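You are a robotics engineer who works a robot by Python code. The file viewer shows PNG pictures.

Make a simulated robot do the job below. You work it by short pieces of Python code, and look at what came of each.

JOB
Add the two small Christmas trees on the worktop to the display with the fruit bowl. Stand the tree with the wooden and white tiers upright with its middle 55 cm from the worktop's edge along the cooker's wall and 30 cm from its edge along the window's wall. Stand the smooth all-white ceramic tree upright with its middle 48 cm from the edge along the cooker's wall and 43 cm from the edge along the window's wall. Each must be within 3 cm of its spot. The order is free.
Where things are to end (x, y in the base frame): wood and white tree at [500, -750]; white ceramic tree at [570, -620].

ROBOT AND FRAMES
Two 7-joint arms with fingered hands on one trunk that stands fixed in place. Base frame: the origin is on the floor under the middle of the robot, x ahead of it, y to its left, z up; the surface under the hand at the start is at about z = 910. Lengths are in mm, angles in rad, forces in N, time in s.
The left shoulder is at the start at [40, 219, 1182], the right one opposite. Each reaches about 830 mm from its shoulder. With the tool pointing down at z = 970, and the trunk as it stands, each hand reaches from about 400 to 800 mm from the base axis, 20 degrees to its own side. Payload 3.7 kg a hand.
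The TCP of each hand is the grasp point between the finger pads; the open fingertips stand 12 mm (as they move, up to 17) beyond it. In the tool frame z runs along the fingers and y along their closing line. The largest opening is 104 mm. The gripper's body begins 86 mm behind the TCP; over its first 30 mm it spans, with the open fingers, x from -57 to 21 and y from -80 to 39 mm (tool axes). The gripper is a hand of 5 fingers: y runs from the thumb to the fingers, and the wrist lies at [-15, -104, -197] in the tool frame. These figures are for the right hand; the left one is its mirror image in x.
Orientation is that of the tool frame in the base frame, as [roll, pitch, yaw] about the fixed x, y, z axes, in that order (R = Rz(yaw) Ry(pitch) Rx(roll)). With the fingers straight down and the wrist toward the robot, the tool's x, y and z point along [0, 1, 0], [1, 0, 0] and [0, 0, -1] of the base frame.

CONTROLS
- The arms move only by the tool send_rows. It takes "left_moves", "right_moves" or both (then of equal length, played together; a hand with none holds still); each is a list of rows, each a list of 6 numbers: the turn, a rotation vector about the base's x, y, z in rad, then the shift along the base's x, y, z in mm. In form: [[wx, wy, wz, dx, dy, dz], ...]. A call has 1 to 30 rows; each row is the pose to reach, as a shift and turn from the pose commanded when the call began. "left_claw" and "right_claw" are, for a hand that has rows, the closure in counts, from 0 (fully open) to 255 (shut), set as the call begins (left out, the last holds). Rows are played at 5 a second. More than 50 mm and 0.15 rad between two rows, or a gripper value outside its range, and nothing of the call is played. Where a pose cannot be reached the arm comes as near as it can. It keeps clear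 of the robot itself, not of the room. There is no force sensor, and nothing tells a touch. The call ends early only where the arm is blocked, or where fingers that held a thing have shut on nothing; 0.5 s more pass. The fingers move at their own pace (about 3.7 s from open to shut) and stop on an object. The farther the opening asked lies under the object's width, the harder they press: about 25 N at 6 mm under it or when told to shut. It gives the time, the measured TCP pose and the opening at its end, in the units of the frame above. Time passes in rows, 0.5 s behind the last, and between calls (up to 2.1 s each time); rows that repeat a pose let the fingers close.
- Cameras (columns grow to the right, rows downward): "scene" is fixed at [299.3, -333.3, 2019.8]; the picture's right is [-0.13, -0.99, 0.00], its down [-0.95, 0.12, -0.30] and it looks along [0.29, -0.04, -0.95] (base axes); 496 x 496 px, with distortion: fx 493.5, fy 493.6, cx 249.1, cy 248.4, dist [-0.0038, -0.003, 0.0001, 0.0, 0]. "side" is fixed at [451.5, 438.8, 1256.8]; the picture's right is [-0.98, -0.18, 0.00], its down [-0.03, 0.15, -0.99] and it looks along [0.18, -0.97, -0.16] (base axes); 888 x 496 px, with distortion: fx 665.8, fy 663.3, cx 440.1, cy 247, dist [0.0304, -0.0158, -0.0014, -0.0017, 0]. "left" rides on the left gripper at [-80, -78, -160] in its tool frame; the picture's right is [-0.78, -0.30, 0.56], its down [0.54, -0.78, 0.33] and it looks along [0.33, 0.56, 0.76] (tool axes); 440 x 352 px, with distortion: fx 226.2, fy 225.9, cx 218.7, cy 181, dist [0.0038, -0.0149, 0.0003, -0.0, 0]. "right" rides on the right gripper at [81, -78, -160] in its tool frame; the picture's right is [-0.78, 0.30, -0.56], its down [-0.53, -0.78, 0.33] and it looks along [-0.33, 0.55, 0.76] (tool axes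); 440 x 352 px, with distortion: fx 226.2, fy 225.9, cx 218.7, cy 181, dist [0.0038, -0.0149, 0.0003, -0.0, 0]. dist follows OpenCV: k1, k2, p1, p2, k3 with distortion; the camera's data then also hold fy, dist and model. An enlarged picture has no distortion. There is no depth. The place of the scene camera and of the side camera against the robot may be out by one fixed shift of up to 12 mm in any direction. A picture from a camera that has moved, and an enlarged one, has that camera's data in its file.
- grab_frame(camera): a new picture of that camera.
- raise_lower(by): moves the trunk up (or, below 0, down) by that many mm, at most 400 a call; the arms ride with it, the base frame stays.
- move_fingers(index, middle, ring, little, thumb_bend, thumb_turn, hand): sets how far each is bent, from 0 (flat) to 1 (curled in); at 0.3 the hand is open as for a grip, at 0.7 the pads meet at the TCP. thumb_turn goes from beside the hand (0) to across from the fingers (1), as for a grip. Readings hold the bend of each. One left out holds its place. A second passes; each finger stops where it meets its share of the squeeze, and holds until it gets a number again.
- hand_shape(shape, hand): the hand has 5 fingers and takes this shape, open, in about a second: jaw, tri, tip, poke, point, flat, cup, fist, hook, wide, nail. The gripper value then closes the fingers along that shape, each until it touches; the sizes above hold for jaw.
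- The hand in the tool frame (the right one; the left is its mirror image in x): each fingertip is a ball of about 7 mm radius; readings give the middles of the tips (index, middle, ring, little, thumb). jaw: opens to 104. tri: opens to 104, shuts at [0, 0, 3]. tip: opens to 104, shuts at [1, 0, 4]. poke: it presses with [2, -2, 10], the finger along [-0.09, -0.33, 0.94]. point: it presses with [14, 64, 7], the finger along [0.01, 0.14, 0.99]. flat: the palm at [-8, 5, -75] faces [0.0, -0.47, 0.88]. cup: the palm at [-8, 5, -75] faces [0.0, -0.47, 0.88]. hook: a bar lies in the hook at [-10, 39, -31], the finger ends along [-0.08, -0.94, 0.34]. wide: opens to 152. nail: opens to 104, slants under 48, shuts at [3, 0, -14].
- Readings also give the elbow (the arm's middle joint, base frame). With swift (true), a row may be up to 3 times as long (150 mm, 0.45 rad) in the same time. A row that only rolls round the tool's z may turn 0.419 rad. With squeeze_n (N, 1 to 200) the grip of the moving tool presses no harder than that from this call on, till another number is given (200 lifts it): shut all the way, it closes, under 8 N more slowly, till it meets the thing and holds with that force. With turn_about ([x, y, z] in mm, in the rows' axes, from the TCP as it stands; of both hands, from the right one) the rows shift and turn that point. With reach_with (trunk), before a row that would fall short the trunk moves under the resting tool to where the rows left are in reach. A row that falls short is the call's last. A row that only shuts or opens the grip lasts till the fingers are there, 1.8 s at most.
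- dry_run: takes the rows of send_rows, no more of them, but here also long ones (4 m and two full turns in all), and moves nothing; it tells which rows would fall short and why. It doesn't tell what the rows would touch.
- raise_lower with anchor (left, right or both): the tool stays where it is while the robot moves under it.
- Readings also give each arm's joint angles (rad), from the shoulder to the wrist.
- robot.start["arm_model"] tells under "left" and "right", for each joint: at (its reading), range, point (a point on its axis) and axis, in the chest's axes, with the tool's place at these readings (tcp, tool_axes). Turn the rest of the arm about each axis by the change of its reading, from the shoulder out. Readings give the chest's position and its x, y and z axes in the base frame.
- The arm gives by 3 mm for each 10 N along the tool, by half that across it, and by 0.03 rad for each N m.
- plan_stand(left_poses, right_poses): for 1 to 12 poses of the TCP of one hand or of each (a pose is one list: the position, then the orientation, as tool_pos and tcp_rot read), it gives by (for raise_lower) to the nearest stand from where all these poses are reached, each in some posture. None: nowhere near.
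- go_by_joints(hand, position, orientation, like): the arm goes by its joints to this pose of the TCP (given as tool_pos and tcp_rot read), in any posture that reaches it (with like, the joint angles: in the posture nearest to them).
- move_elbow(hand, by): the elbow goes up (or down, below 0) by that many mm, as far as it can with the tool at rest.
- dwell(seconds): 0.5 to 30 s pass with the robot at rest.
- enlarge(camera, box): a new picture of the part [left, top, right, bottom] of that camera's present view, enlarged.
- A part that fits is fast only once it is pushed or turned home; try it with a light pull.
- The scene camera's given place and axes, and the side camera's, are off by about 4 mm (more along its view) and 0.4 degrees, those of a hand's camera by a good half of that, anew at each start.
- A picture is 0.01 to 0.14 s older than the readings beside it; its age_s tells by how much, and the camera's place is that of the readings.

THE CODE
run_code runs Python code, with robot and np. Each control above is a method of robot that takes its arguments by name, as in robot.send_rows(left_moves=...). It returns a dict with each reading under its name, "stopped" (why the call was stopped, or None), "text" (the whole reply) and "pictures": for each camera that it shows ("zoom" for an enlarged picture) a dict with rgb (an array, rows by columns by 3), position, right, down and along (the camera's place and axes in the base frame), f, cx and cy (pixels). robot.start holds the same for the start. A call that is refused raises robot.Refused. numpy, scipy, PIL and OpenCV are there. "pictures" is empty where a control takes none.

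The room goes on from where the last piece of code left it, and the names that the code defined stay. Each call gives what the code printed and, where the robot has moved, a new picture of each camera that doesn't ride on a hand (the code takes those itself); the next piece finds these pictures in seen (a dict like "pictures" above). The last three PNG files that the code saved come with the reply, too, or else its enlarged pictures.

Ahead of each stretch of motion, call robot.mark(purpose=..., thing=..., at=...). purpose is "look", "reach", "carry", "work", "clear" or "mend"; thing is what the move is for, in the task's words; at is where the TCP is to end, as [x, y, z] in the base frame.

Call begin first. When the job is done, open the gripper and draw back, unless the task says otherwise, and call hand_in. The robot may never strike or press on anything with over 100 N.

Request:
begin()

```text
The code runs in /workdir/runs/start0.
time_s: 0.0
left_tool_pos: [425.8, -34.7, 1188.2]
left_tcp_rot: [-3.139, -0.003, 1.57]
left_finger_gap: 103.7
left_shape: jaw
left_bend: [0.3, 0.3, 0.3, 0.3, 0.3, 0.97]
left_fingertips: [[-6.0, 58.4, 2.4], [11.6, 59.5, 4.0], [28.2, 60.3, 0.2], [43.2, 56.9, -19.0], [0.0, -58.6, 2.2]]
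left_joint angles: [2.206, 0.236, -1.576, 1.763, -1.583, 1.564, -1.614]
left_elbow: [292.0, 275.8, 1367.1]
right_tool_pos: [289.4, -314.3, 1250.5]
right_tcp_rot: [3.141, -0.002, 1.57]
right_finger_gap: 103.8
right_shape: jaw
right_bend: [0.3, 0.3, 0.3, 0.3, 0.3, 0.97]
right_fingertips: [[6.0, 58.1, 2.8], [-10.4, 59.5, 4.4], [-27.8, 59.0, 0.8], [-42.3, 57.1, -19.0], [0.3, -58.8, 1.9]]
right_joint angles: [0.529, 2.08, 0.319, 2.162, -1.051, 1.435, -2.473]
right_elbow: [-27.1, -494.2, 1331.4]
trunk travel left (down, up): [-419.0, 53.0]
chest position: [0.9, -2.6, 1182.2]
chest axes: [[1.0, -0.0004, -0.0008], [0.0004, 1.0, 0.0017], [0.0008, -0.0017, 1.0]]
at 0 s; pictures: scene, side
```

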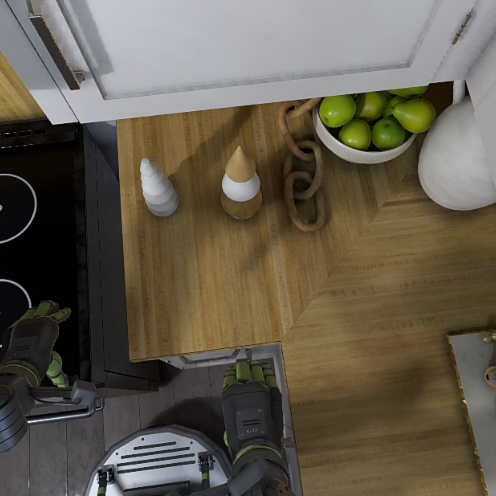

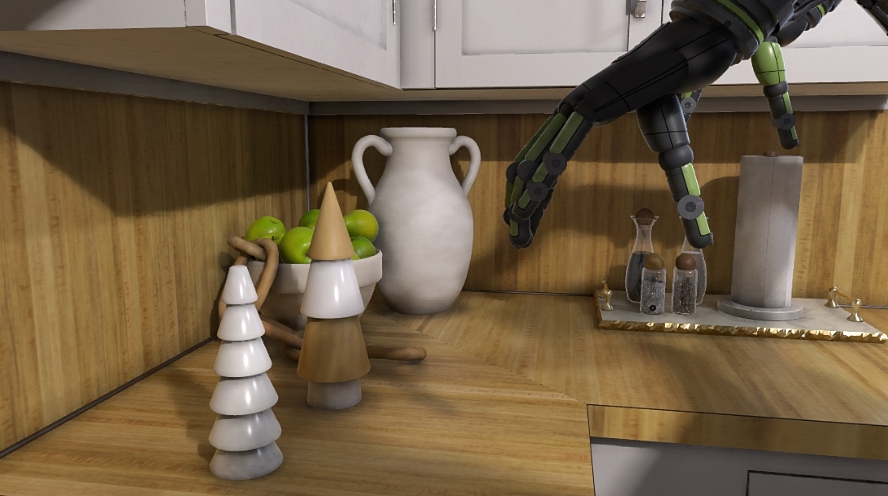

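```python
import json
from PIL import Image
s=robot.start
print(s.keys())
print(s['arm_model'])
for k,p in s['pictures'].items():
    print(k,{a:b for a,b in p.items() if a!='rgb'})
r=robot.enlarge(camera='scene',box=[110,110,300,300])
z1=r['pictures']['zoom'];print({a:b for a,b in z1.items() if a!='rgb'},z1['rgb'].shape)
r=robot.enlarge(camera='side',box=[150,160,480,490])
z2=r['pictures']['zoom'];print({a:b for a,b in z2.items() if a!='rgb'},z2['rgb'].shape)
print(r['text'])
```

```text
dict_keys(['stopped', 'text', 'time_s', 'left_tool_pos', 'left_tcp_rot', 'left_finger_gap', 'left_shape', 'left_bend', 'left_fingertips', 'left_joint angles', 'left_elbow', 'right_tool_pos', 'right_tcp_rot', 'right_finger_gap', 'right_shape', 'right_bend', 'right_fingertips', 'right_joint angles', 'right_elbow', 'trunk travel left (down, up)', 'chest position', 'chest axes', 'pictures', 'arm_model'])
{'left': {'at': [2.20557, 0.23562, -1.57656, 1.76243, -1.58266, 1.56382, -1.6146], 'range': [[-1.15192, 2.96706], [-0.40143, 2.56563], [-2.56563, 2.56563], [0.03491, 2.51327], [-2.86234, 2.86234], [-2.00713, 2.00713], [-3.00197, 3.00197]], 'point': [[39.0, 152.6, 0.4], [39.0, 221.1, 0.3], [113.5, 243.4, 55.2], [291.1, 276.0, 186.0], [310.8, 183.3, 200.0], [318.5, -15.6, 204.6], [351.6, -15.7, 160.7]], 'axis': [[0.0, -1.0, 0.0017], [-0.5937, 0.0013, 0.8047], [-0.7825, -0.2343, -0.5769], [0.5926, 0.0043, -0.8055], [-0.0387, 0.999, -0.0231], [0.7974, 0.0448, 0.6017], [-0.6024, 0.0021, 0.7982]], 'slides': [False, False, False, False, False, False, False], 'tcp': [423.1, -31.1, 7.4], 'tool_axes': [[0.0005, 1.0, -0.0023], [1.0, -0.0005, 0.0008], [0.0008, -0.0023, -1.0]]}, 'right': {'at': [0.52936, 2.08113, 0.3187, 2.16264, -1.05086, 1.43379, -2.47331], 'range': [[-1.15192, 2.96706], [-0.40143, 2.56563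], [-2.56563, 2.56563], [0.03491, 2.51327], [-2.86234, 2.86234], [-2.00713, 2.00713], [-3.00197, 3.00197]], 'point': [[39.0, -148.7, 0.9], [39.0, -217.2, 1.0], [15.5, -300.2, 41.2], [-25.7, -490.7, 149.4], [43.7, -445.8, 198.0], [183.7, -323.5, 269.3], [216.8, -323.6, 225.4]], 'axis': [[0.0, -1.0, 0.0017], [-0.8627, -0.0008, -0.5057], [-0.247, -0.8719, 0.4229], [-0.6893, 0.4648, 0.5557], [0.703, 0.6144, 0.3581], [-0.4943, 0.7842, -0.375], [0.6025, -0.0019, -0.7981]], 'slides': [False, False, False, False, False, False, False], 'tcp': [288.3, -309.0, 72.1], 'tool_axes': [[0.0004, 1.0, -0.0021], [1.0, -0.0004, 0.0008], [0.0008, -0.0021, -1.0]]}}
scene {'position': array([ 299.3, -333.3, 2019.8]), 'right': array([-0.1299, -0.9915,  0.    ]), 'down': array([-0.9469,  0.1241, -0.2965]), 'along': array([ 0.294 , -0.0385, -0.955 ]), 'f': 493.5, 'cx': 249.1, 'cy': 248.4, 'fy': 493.6, 'dist': array([-0.0038, -0.003 ,  0.0001,  0.    ,  0.    ]), 'model': 'radial', 'age_s': 0.09}
right {'position': array([ 212.5, -233.3, 1410.1]), 'right': array([ 0.2953, -0.7768,  0.5561]), 'down': array([-0.7773, -0.5338, -0.3329]), 'along': array([ 0.5555, -0.334 , -0.7615]), 'f': 226.2, 'cx': 218.7, 'cy': 181.0, 'fy': 225.9, 'dist': array([ 0.0038, -0.0149,  0.0003, -0.    ,  0.    ]), 'model': 'radial', 'age_s': 0.037}
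left {'position': array([ 346.7, -116.1, 1347.1]), 'right': array([-0.2978, -0.7754, -0.5569]), 'down': array([-0.7761,  0.5363, -0.3318]), 'along': array([ 0.5559,  0.3334, -0.7615]), 'f': 226.2, 'cx': 218.7, 'cy': 181.0, 'fy': 225.9, 'dist': array([ 0.0038, -0.0149,  0.0003, -0.    ,  0.    ]), 'model': 'radial', 'age_s': 0.034}
side {'position': array([ 451.5,  438.8, 1256.8]), 'right': array([-0.9834, -0.1816,  0.    ]), 'down': array([-0.0283,  0.1534, -0.9878]), 'along': array([ 0.1794, -0.9713, -0.156 ]), 'f': 665.8, 'cx': 440.1, 'cy': 247.0, 'fy': 663.3, 'dist': array([ 0.0304, -0.0158, -0.0014, -0.0017,  0.    ]), 'model': 'radial', 'age_s': 0.053}
{'position': array([ 299.3, -333.3, 2019.8]), 'right': array([-0.1299, -0.9915,  0.    ]), 'down': array([-0.9469,  0.1241, -0.2965]), 'along': array([ 0.294 , -0.0385, -0.955 ]), 'f': 1287.9, 'cx': 363.1, 'cy': 361.2, 'age_s': 0.09} (496, 496, 3)
{'position': array([ 451.5,  438.8, 1256.8]), 'right': array([-0.9834, -0.1816,  0.    ]), 'down': array([-0.0283,  0.1534, -0.9878]), 'along': array([ 0.1794, -0.9713, -0.156 ]), 'f': 1003.5, 'cx': 630.8, 'cy': 131.4, 'age_s': 0.053} (498, 888, 3)
1.51 times; it has an f, cx and cy of its own
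at 0 s; pictures: 002_zoom.png, 003_zoom.png
```

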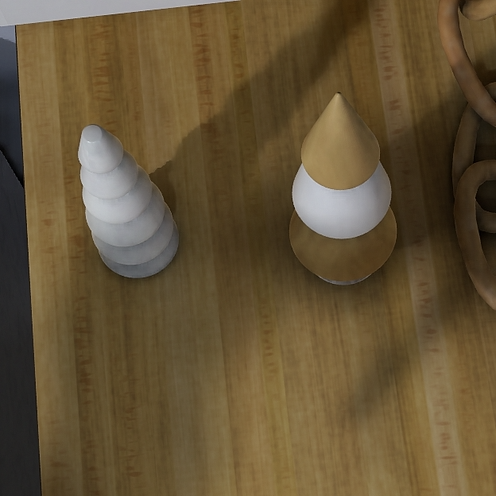

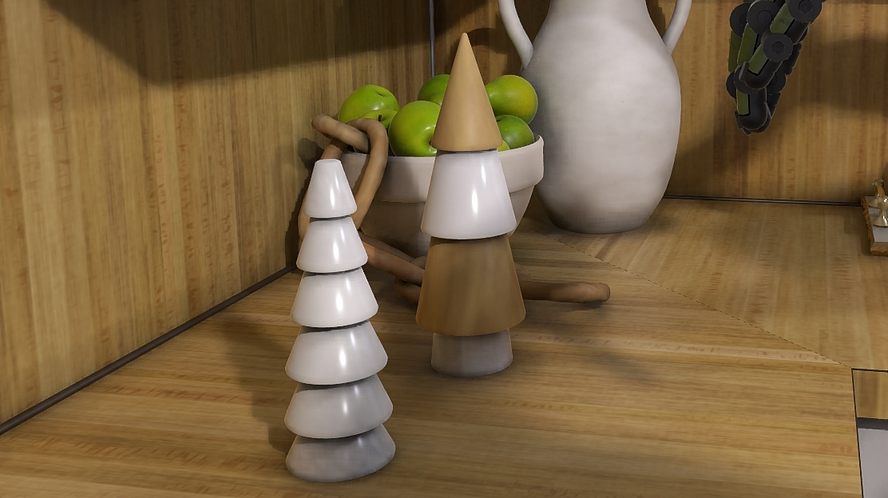

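```python
import cv2
from scipy.spatial.transform import Rotation as Rot
def ray(p,u,v):
    if 'dist' in p and p.get('dist') is not None:
        K=np.array([[p['f'],0,p['cx']],[0,p.get('fy',p['f']),p['cy']],[0,0,1]])
        x,y=cv2.undistortPoints(np.array([[[u,v]]],float),K,np.array(p['dist'],float))[0,0]
    else:
        x,y=(u-p['cx'])/p['f'],(v-p['cy'])/p['f']
    d=x*p['right']+y*p['down']+p['along']
    return np.array(p['position'],float),d/np.linalg.norm(d)
def onz(p,u,v,z=910):
    o,d=ray(p,u,v);return o+d*(z-o[2])/d[2]
def tri(*rs):
    A=np.zeros((3,3));b=np.zeros(3)
    for o,d in rs:
        M=np.eye(3)-np.outer(d,d);A+=M;b+=M@o
    x=np.linalg.solve(A,b)
    return x,[round(float(np.linalg.norm(np.cross(x-o,d))),1) for o,d in rs]
def proj(p,X):
    X=np.atleast_2d(X)-p['position']
    c=np.stack([X@p['right'],X@p['down'],X@p['along']],1)
    if 'dist' in p and p.get('dist') is not None:
        K=np.array([[p['f'],0,p['cx']],[0,p.get('fy',p['f']),p['cy']],[0,0,1]])
        return cv2.projectPoints(c,np.zeros(3),np.zeros(3),K,np.array(p['dist'],float))[0][:,0]
    return np.stack([c[:,0]/c[:,2]*p['f']+p['cx'],c[:,1]/c[:,2]*p['f']+p['cy']],1)
np.set_printoptions(precision=3,suppress=True,linewidth=160)
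print('white tip',tri(ray(z1,92,133),ray(z2,328,161)))
print('wood tip',tri(ray(z1,339,93),ray(z2,464.5,33)))
print('white foot',onz(z2,341,455),onz(z1,139,240))
print('wood foot',onz(z2,472,362))
sc=s['pictures']['scene'];sd=s['pictures']['side']
print('corner',tri(ray(sc,282,341),ray(sd,587,404)),onz(sc,282,341),onz(sd,587,404))
for uv in [(130,361),(117,120),(303,495),(448,334),(478,495),(310,231),(362,164),(460,209)]:
    print(uv,onz(sc,*uv))
print(proj(sc,np.array([[500,-750,910],[570,-620,910.]])),proj(sd,np.array([[500,-750,910],[570,-620,910.]])))
L=robot.grab_frame(camera='left')['pictures']['left'];R_=robot.grab_frame(camera='right')['pictures']['right']
Image.fromarray(L['rgb']).resize((880,704),Image.LANCZOS).save('l.png');Image.fromarray(R_['rgb']).resize((880,704),Image.LANCZOS).save('r.png')
Image.fromarray(sc['rgb']).resize((992,992),Image.LANCZOS).save('sc.png')
```

```text
white tip (array([ 779.674, -187.855, 1130.273]), [1.6, 1.6])
wood tip (array([ 746.766, -375.34 , 1207.101]), [1.5, 1.5])
white foot [ 783.488 -196.564  910.   ] [ 784.966 -186.843  910.   ]
wood foot [ 748.972 -382.772  910.   ]
corner (array([ 414.879, -422.119,  913.171]), [2.3, 2.3]) [ 417.549 -422.604  910.   ] [ 412.247 -429.19   910.   ]
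(130, 361) [417.889 -84.566 910.   ]
(117, 120) [1026.612  -87.058  910.   ]
(303, 495) [ 104.389 -418.647  910.   ]
(448, 334) [ 384.512 -793.009  910.   ]
(478, 495) [  57.401 -773.134  910.   ]
(310, 231) [ 665.125 -527.449  910.   ]
(362, 164) [ 822.422 -685.086  910.   ]
(460, 209) [ 673.605 -896.355  910.   ]
[[417.337 286.356]
 [355.932 264.338]] [[532.059 333.522]
 [485.766 353.239]]
at 0 s; pictures: l.png, r.png, sc.png
```

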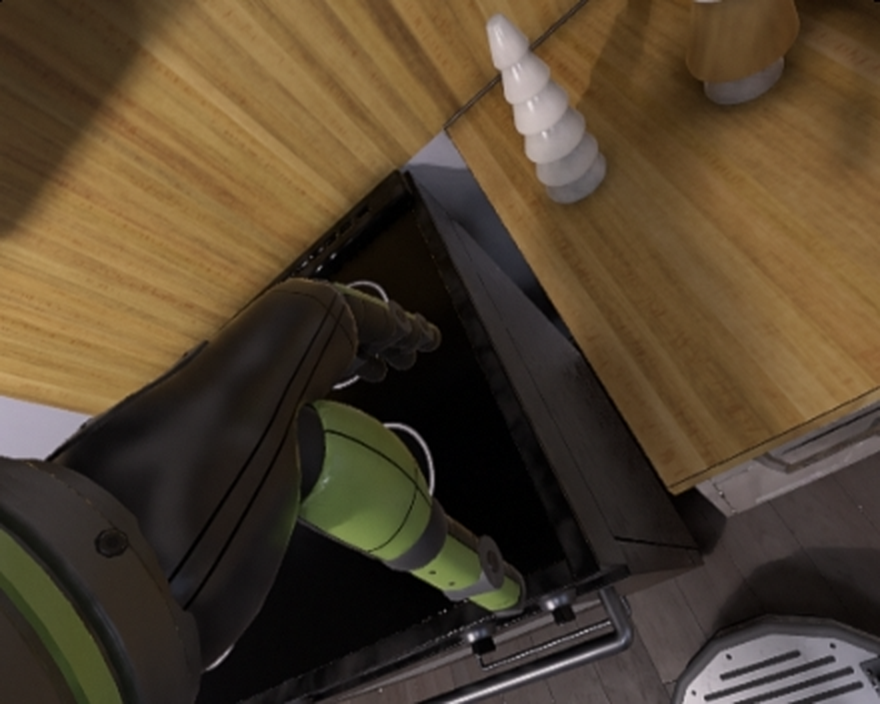

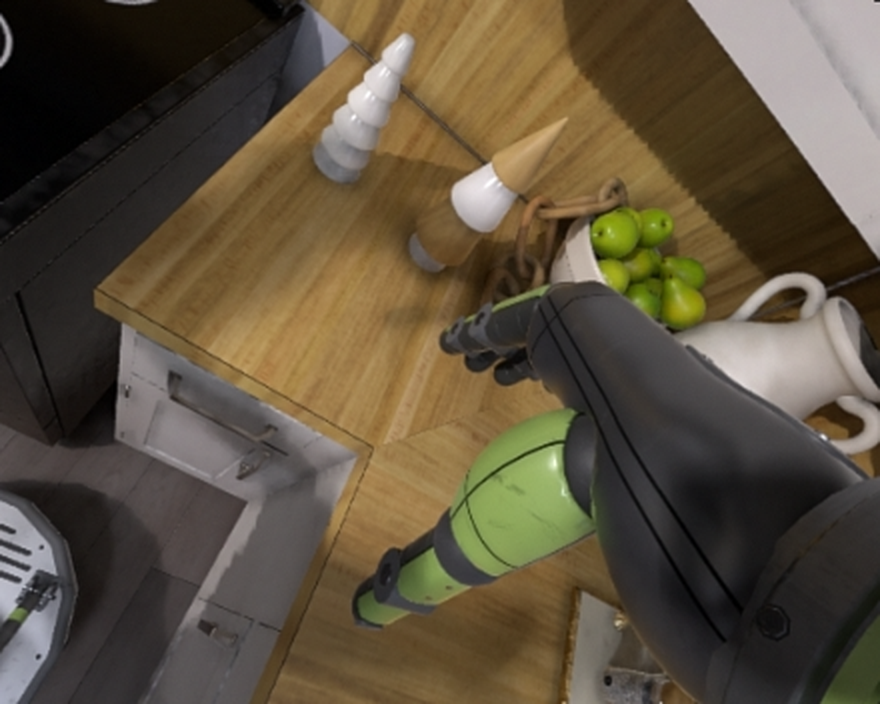

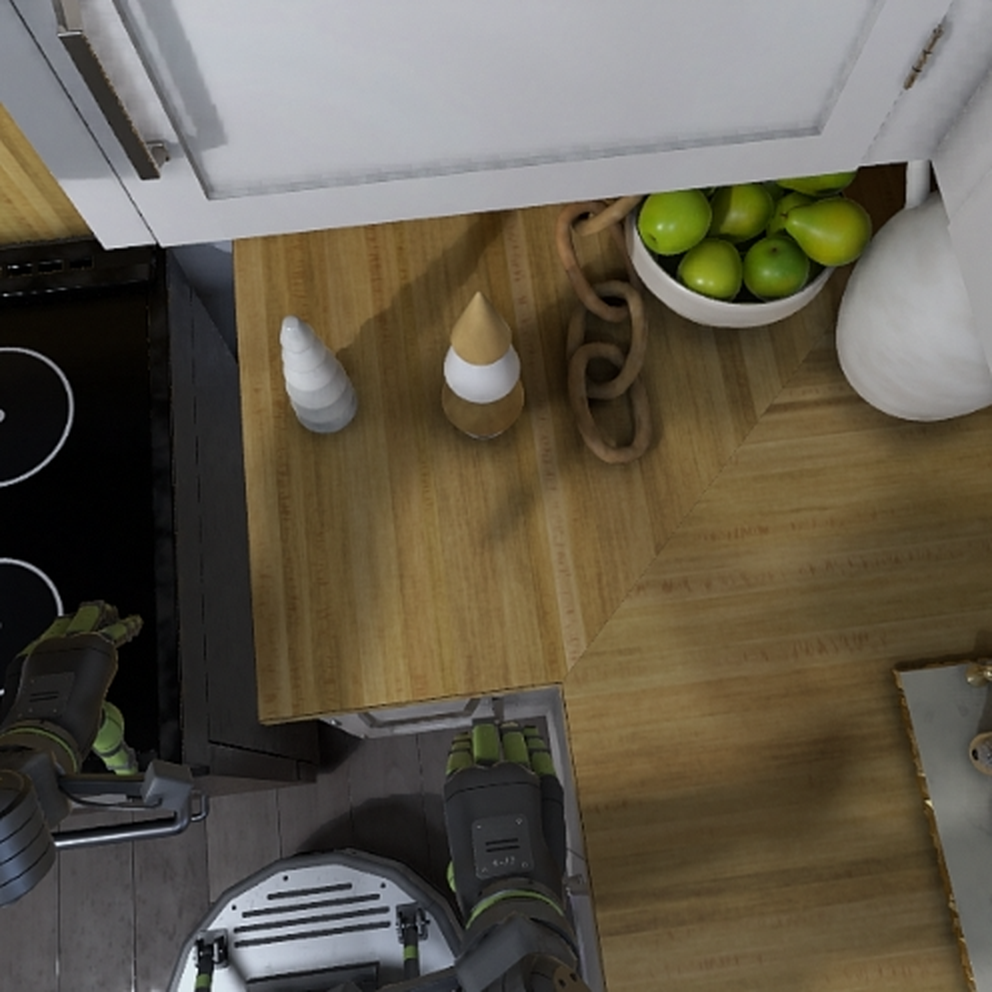

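```python
zw=robot.enlarge(camera='side',box=[190,255,300,490])['pictures']['zoom']
zt=robot.enlarge(camera='side',box=[280,175,390,415])['pictures']['zoom']
zr=robot.enlarge(camera='right',box=[140,5,310,145])['pictures']['zoom']
for p in (zw,zt,zr):print({a:b for a,b in p.items() if a!='rgb'},p['rgb'].shape)
for n,p in (('zw',zw),('zt',zt),('zr',zr)):
    im=Image.fromarray(p['rgb']);im.resize((im.width*2,im.height*2),Image.LANCZOS).save(n+'.png')
```

```text
{'position': array([ 451.5,  438.8, 1256.8]), 'right': array([-0.983, -0.182,  0.   ]), 'down': array([-0.028,  0.153, -0.988]), 'along': array([ 0.179, -0.971, -0.156]), 'f': 1412.4, 'cx': 855.3, 'cy': -17.3, 'age_s': 0.053} (498, 888, 3)
{'position': array([ 451.5,  438.8, 1256.8]), 'right': array([-0.983, -0.182,  0.   ]), 'down': array([-0.028,  0.153, -0.988]), 'along': array([ 0.179, -0.971, -0.156]), 'f': 1379.2, 'cx': 660.9, 'cy': 149.3, 'age_s': 0.053} (498, 888, 3)
{'position': array([ 212.5, -233.3, 1410.1]), 'right': array([ 0.295, -0.777,  0.556]), 'down': array([-0.777, -0.534, -0.333]), 'along': array([ 0.555, -0.334, -0.761]), 'f': 561.0, 'cx': 204.1, 'cy': 440.0, 'age_s': 0.037} (351, 440, 3)
at 0 s; pictures: zw.png, zt.png, zr.png
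```

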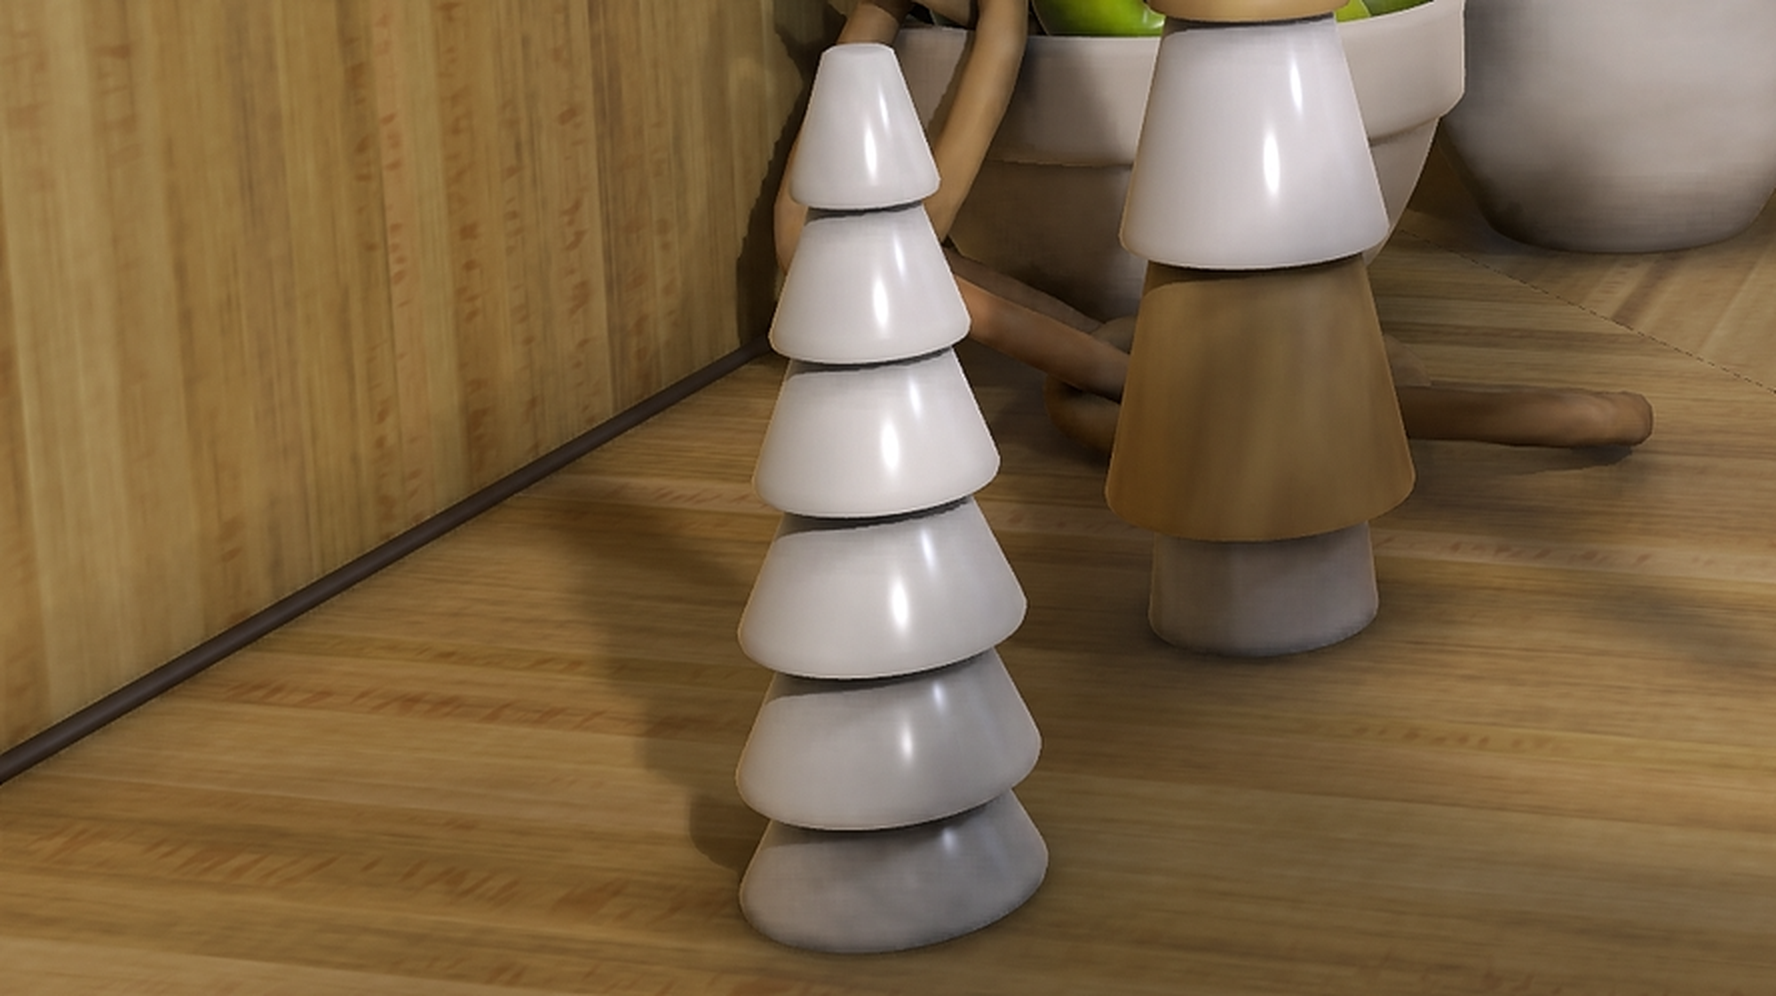

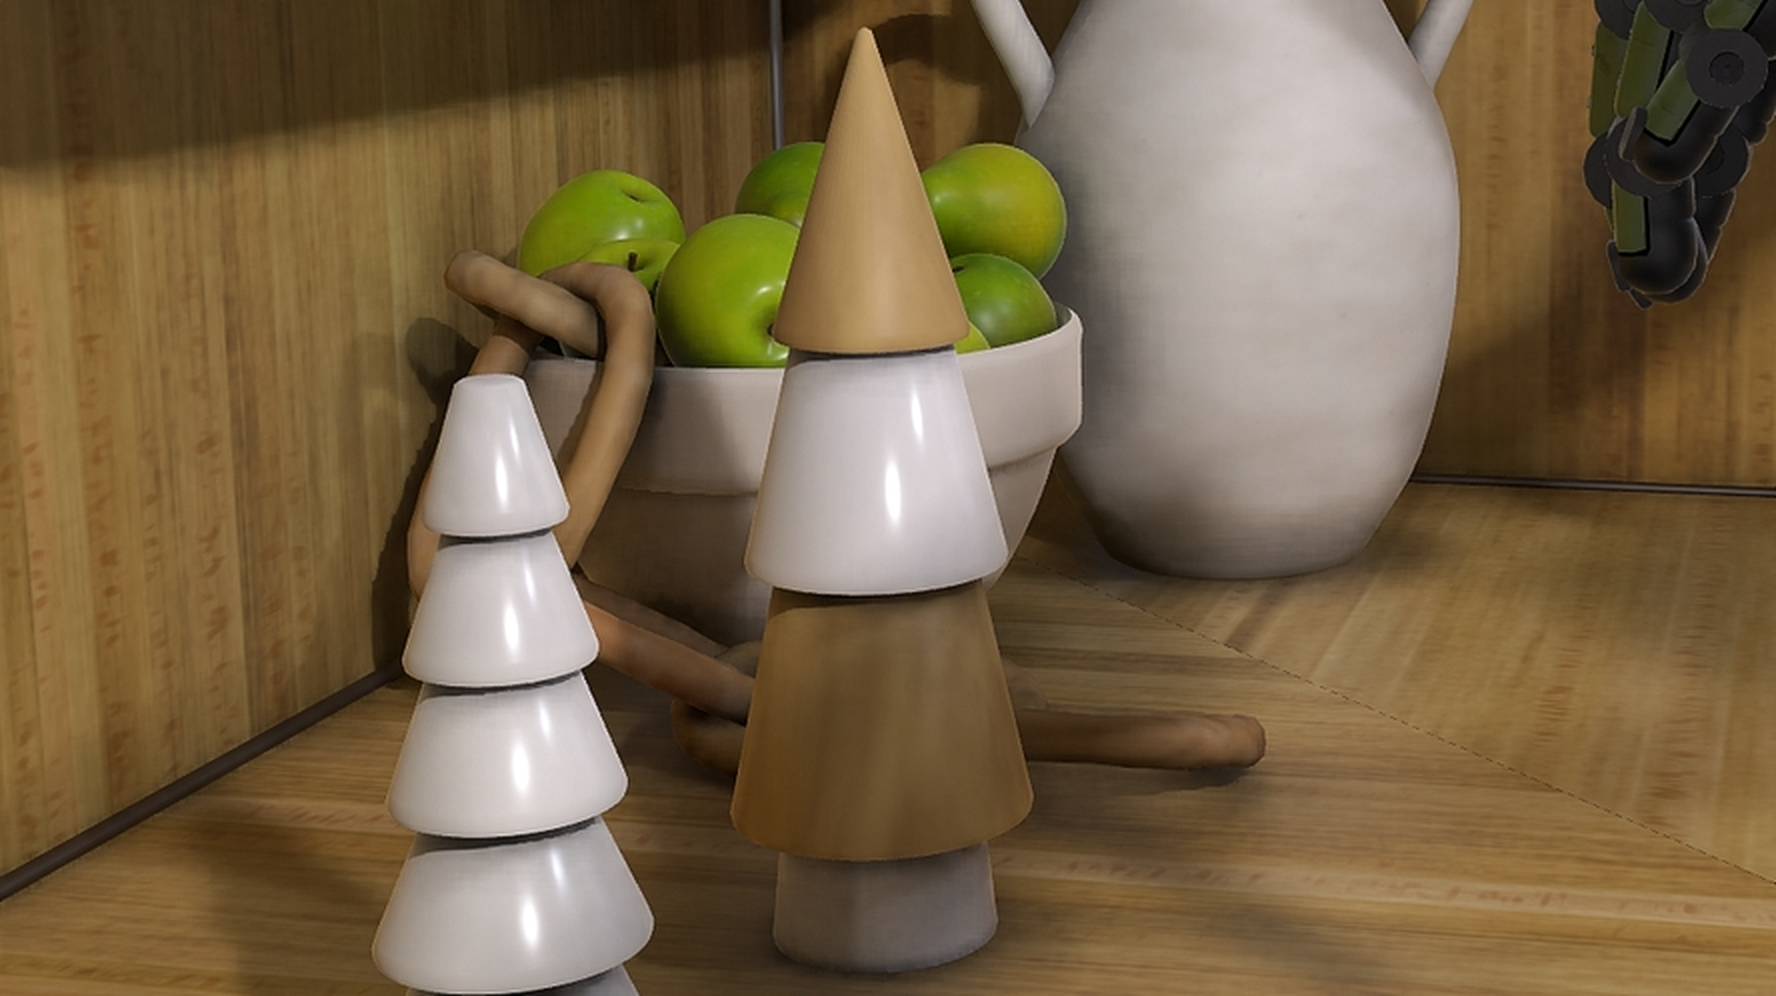

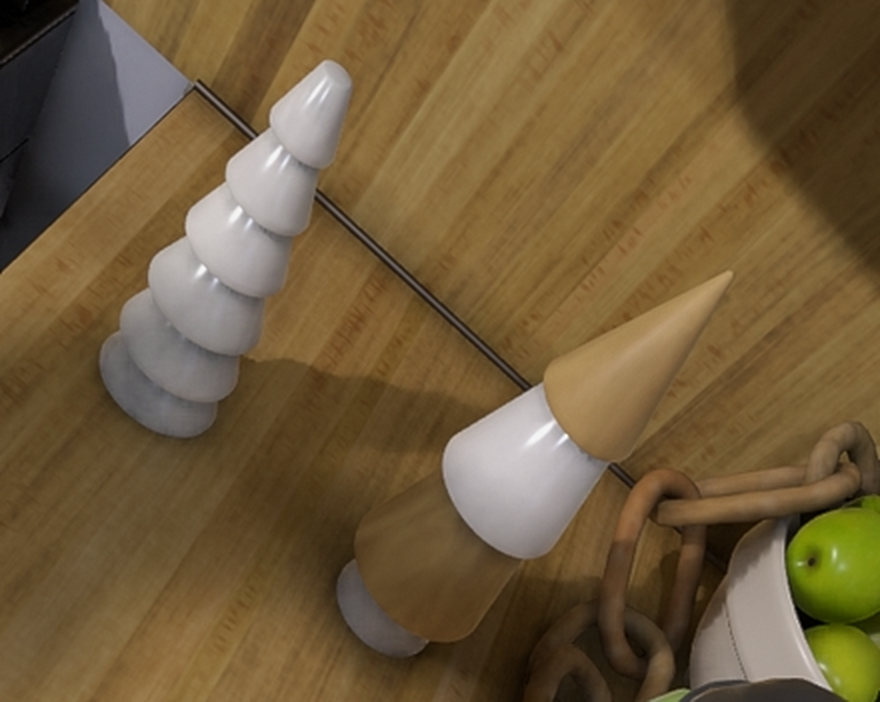

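```python
def r2(p,u,v): return ray(p,(u-0.5)/2,(v-0.5)/2)
print('white tip',tri(ray(z1,92,133),r2(zw,858,48),r2(zr,334,73),r2(L,499,21)))
print('white tip hands only',tri(r2(zr,334,73),r2(L,499,21)))
print('wood tip',tri(ray(z1,339,93),r2(zt,864,28),r2(zr,731,272)))
print('wood tip',tri(ray(z1,339,93),r2(zr,731,272)),tri(r2(zt,864,28),r2(zr,731,272)))
print('corner',tri(ray(sc,282,341),ray(sd,587,404),r2(R_,373,447)))
print('corner2',tri(ray(sc,130,361),r2(L,669,484),r2(R_,95,289)))
def prof(p,ax,pts):
    for (a,b) in pts:
        out=[]
        for uv in (a,b):
            o,d=r2(p,*uv)
            t=((np.array(ax)-o[:2])@d[:2])/(d[:2]@d[:2])
            X=o+t*d;out.append(X)
        print('z %.0f  dia %.1f  mid'%((out[0][2]+out[1][2])/2,np.linalg.norm(out[0][:2]-out[1][:2])),(out[0]+out[1])[:2]/2)
print('white');prof(zw,(780,-188),[((823,52),(893,48)),((790,195),(940,185)),((808,215),(924,205)),((770,340),(971,325)),((789,368),(953,352)),((752,485),(1000,460)),((782,520),(975,497)),((738,635),(1027,603)),((773,678),(997,650)),((736,778),(1042,742)),((768,825),(1013,792)),((740,900),(1048,858))])
print('wood');prof(zt,(747,-376),[((773,335),(970,332)),((790,352),(955,347)),((745,565),(1008,555)),((773,592),(982,582)),((731,815),(1033,800)),((778,855),(990,845)),((774,930),(997,920))])
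za=robot.enlarge(camera='side',box=[150,0,480,140])['pictures']['zoom']
zb=robot.enlarge(camera='scene',box=[330,30,496,230])['pictures']['zoom']
zc=robot.enlarge(camera='side',box=[560,130,888,360])['pictures']['zoom']
```

```text
white tip (array([ 777.945, -184.776, 1125.017]), [5.9, 5.4, 5.0, 5.7])
white tip hands only (array([ 757.332, -182.487, 1130.777]), [1.1, 1.1])
wood tip (array([ 746.63 , -371.809, 1203.552]), [4.6, 3.8, 6.5])
wood tip (array([ 756.74 , -373.162, 1193.641]), [2.6, 2.6]) (array([ 740.902, -365.872, 1204.127]), [3.4, 3.4])
corner (array([ 415.118, -416.934,  913.47 ]), [5.7, 2.7, 6.1])
corner2 (array([419.166, -82.678, 906.168]), [1.3, 3.7, 3.7])
white
z 1129  dia 16.3  mid [ 778.654 -188.596]
z 1094  dia 35.3  mid [ 778.344 -188.366]
z 1089  dia 27.4  mid [ 778.463 -188.503]
z 1058  dia 47.7  mid [ 778.361 -187.948]
z 1051  dia 39.0  mid [ 778.727 -188.058]
z 1022  dia 59.3  mid [ 778.305 -187.48 ]
z 1013  dia 46.3  mid [ 778.494 -187.93 ]
z 984  dia 69.7  mid [ 778.082 -187.061]
z 972  dia 54.2  mid [ 778.499 -187.609]
z 947  dia 74.4  mid [ 777.972 -186.847]
z 934  dia 59.8  mid [ 778.651 -187.276]
z 915  dia 75.5  mid [ 778.093 -186.72 ]
wood
z 1111  dia 61.1  mid [ 745.674 -375.334]
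z 1106  dia 51.2  mid [ 745.662 -375.678]
z 1038  dia 82.6  mid [ 745.495 -374.449]
z 1029  dia 65.8  mid [ 745.761 -375.119]
z 956  dia 96.1  mid [ 745.43  -373.725]
z 942  dia 67.8  mid [ 745.819 -375.017]
z 916  dia 71.6  mid [ 745.878 -374.832]
at 0 s; pictures: 009_zoom.png, 010_zoom.png, 011_zoom.png
```

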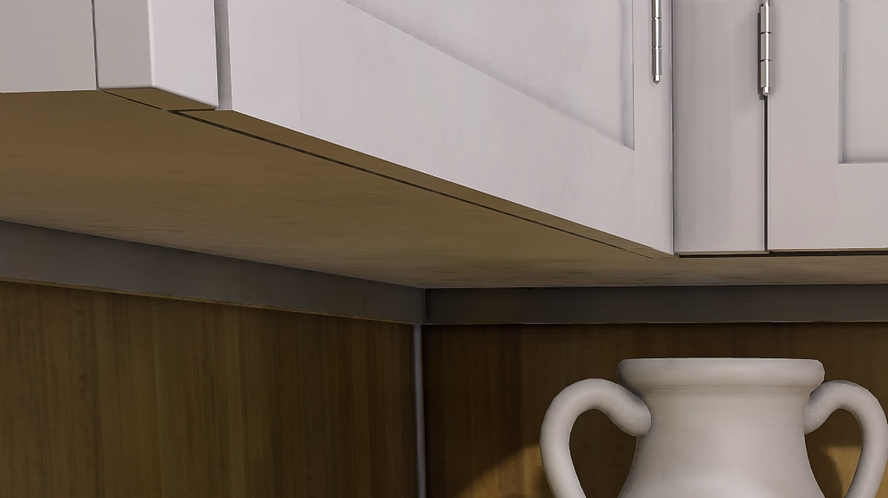

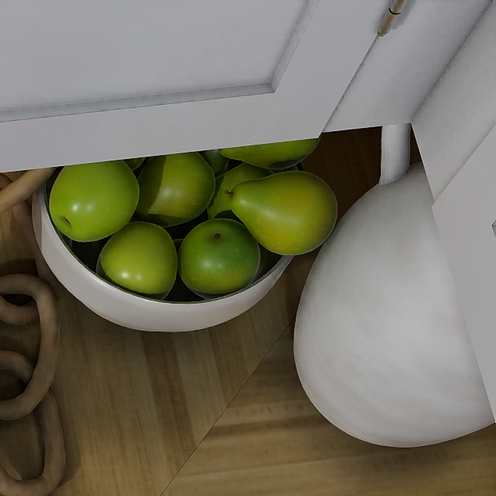

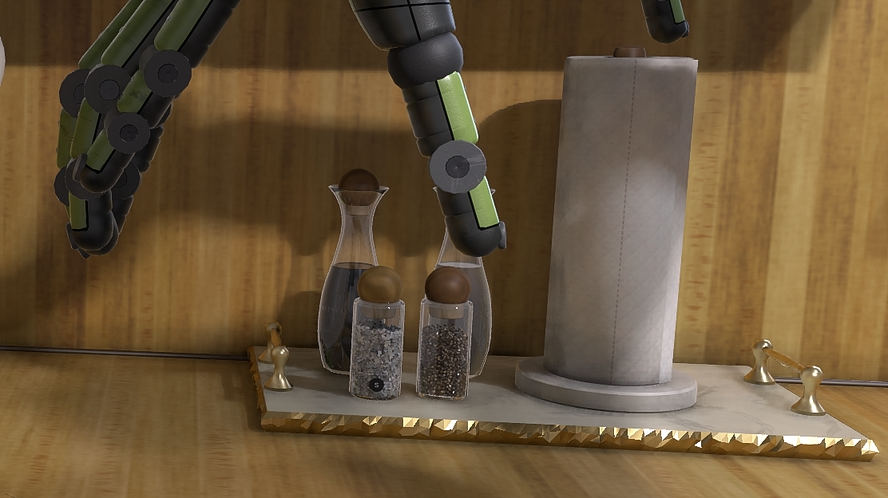

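```python
def RM(rpy): return Rot.from_euler('xyz',rpy).as_matrix()
def tips(r,h): return np.array(r[h+'_tool_pos'])+np.array(r[h+'_fingertips'])@RM(r[h+'_tcp_rot']).T
print('cab corner',tri(ray(za,153,88),r2(sc,105,249)),tri(ray(za,233,111),r2(sc,161,247)),tri(ray(za,673,254),ray(zb,318,138)))
print('tray corner',onz(zc,262,428),onz(zc,875,460),'towel',onz(zc,606,385,935))
from PIL import ImageDraw
def show(p,name,pts=None,k=2):
    im=Image.fromarray(p['rgb']);im=im.resize((im.width*k,im.height*k),Image.LANCZOS)
    d=ImageDraw.Draw(im)
    if pts is not None:
        for u,v in proj(p,np.array(pts,float)):
            u=u*k+(k-1)/2;v=v*k+(k-1)/2
            d.ellipse([u-2,v-2,u+2,v+2],fill='red')
    if name: im.save(name)
    return im
T=np.vstack([tips(s,'left'),tips(s,'right')])
zs=robot.enlarge(camera='side',box=[490,90,830,270])['pictures']['zoom'];show(zs,'a.png',T)
zq=robot.enlarge(camera='scene',box=[0,280,130,410])['pictures']['zoom'];show(zq,'b.png',T)
zq2=robot.enlarge(camera='scene',box=[190,320,310,440])['pictures']['zoom'];show(zq2,'c.png',T)
```

```text
cab corner (array([ 742.574,  -85.967, 1350.352]), [1.0, 1.0]) (array([ 738.644, -128.852, 1350.013]), [1.2, 1.2]) (array([ 730.849, -677.559, 1347.962]), [6.3, 6.3])
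tray corner [ 376.719 -812.446  910.   ] [-106.049 -806.271  910.   ] towel [  68.004 -923.935  935.   ]
at 0 s; pictures: a.png, b.png, c.png
```

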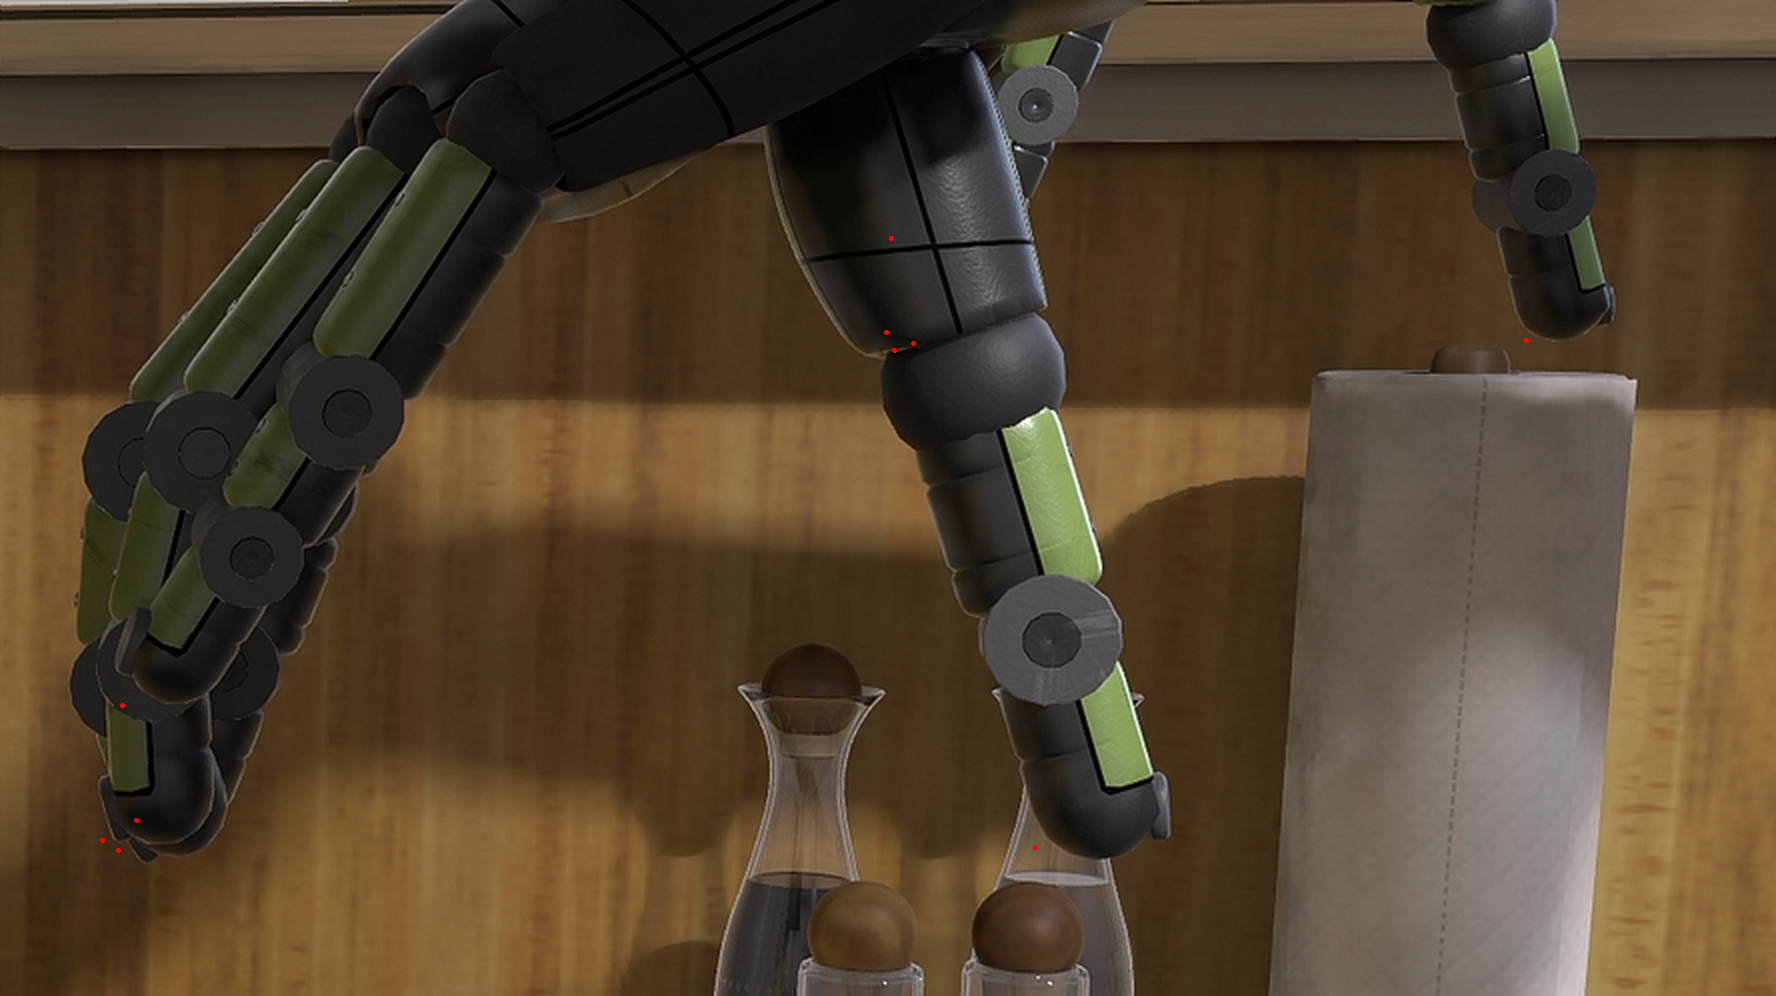

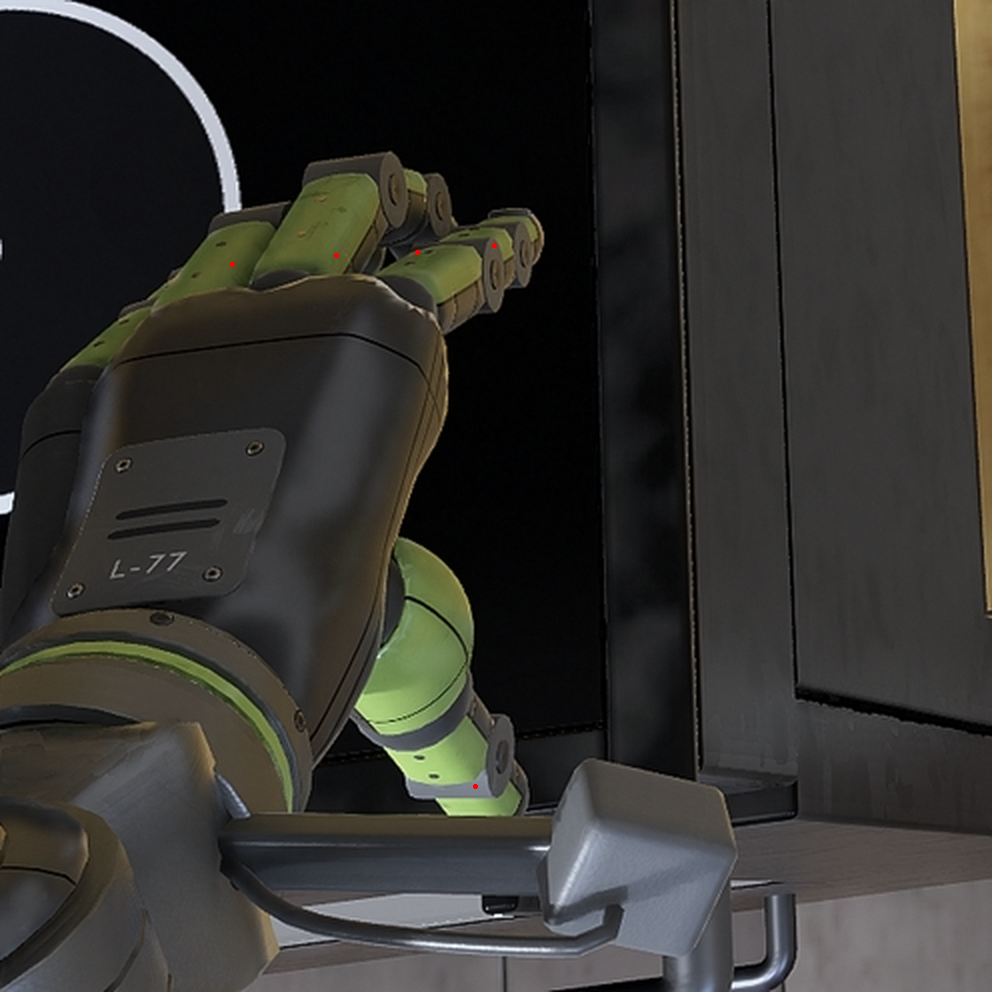

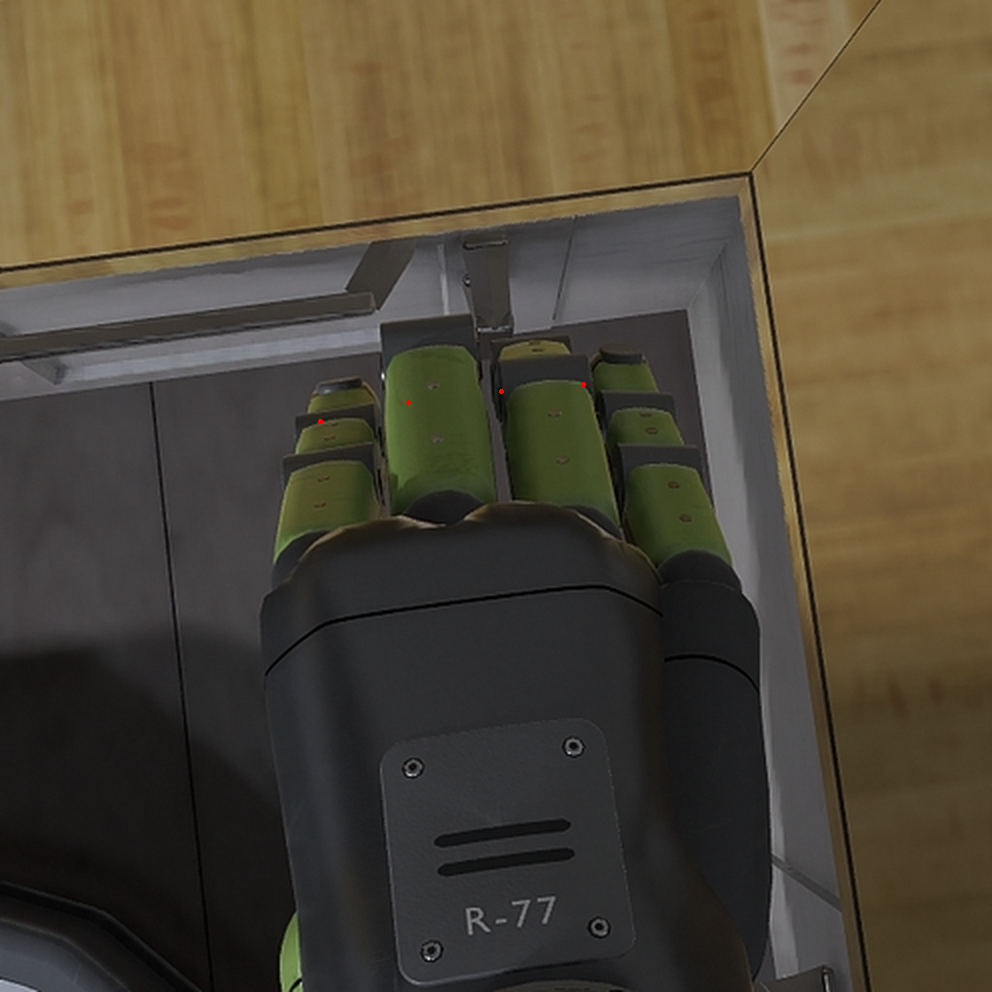

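```python
from scipy.optimize import least_squares
zrc=robot.enlarge(camera='right',box=[30,110,230,270])['pictures']['zoom'];show(zrc,'a.png',T)
zlc=robot.enlarge(camera='left',box=[200,0,400,130])['pictures']['zoom'];show(zlc,'b.png',T)
zsc=robot.enlarge(camera='side',box=[500,300,760,440])['pictures']['zoom'];show(zsc,'c.png',T,1)
```

```text
at 0 s; pictures: a.png, b.png, c.png
```

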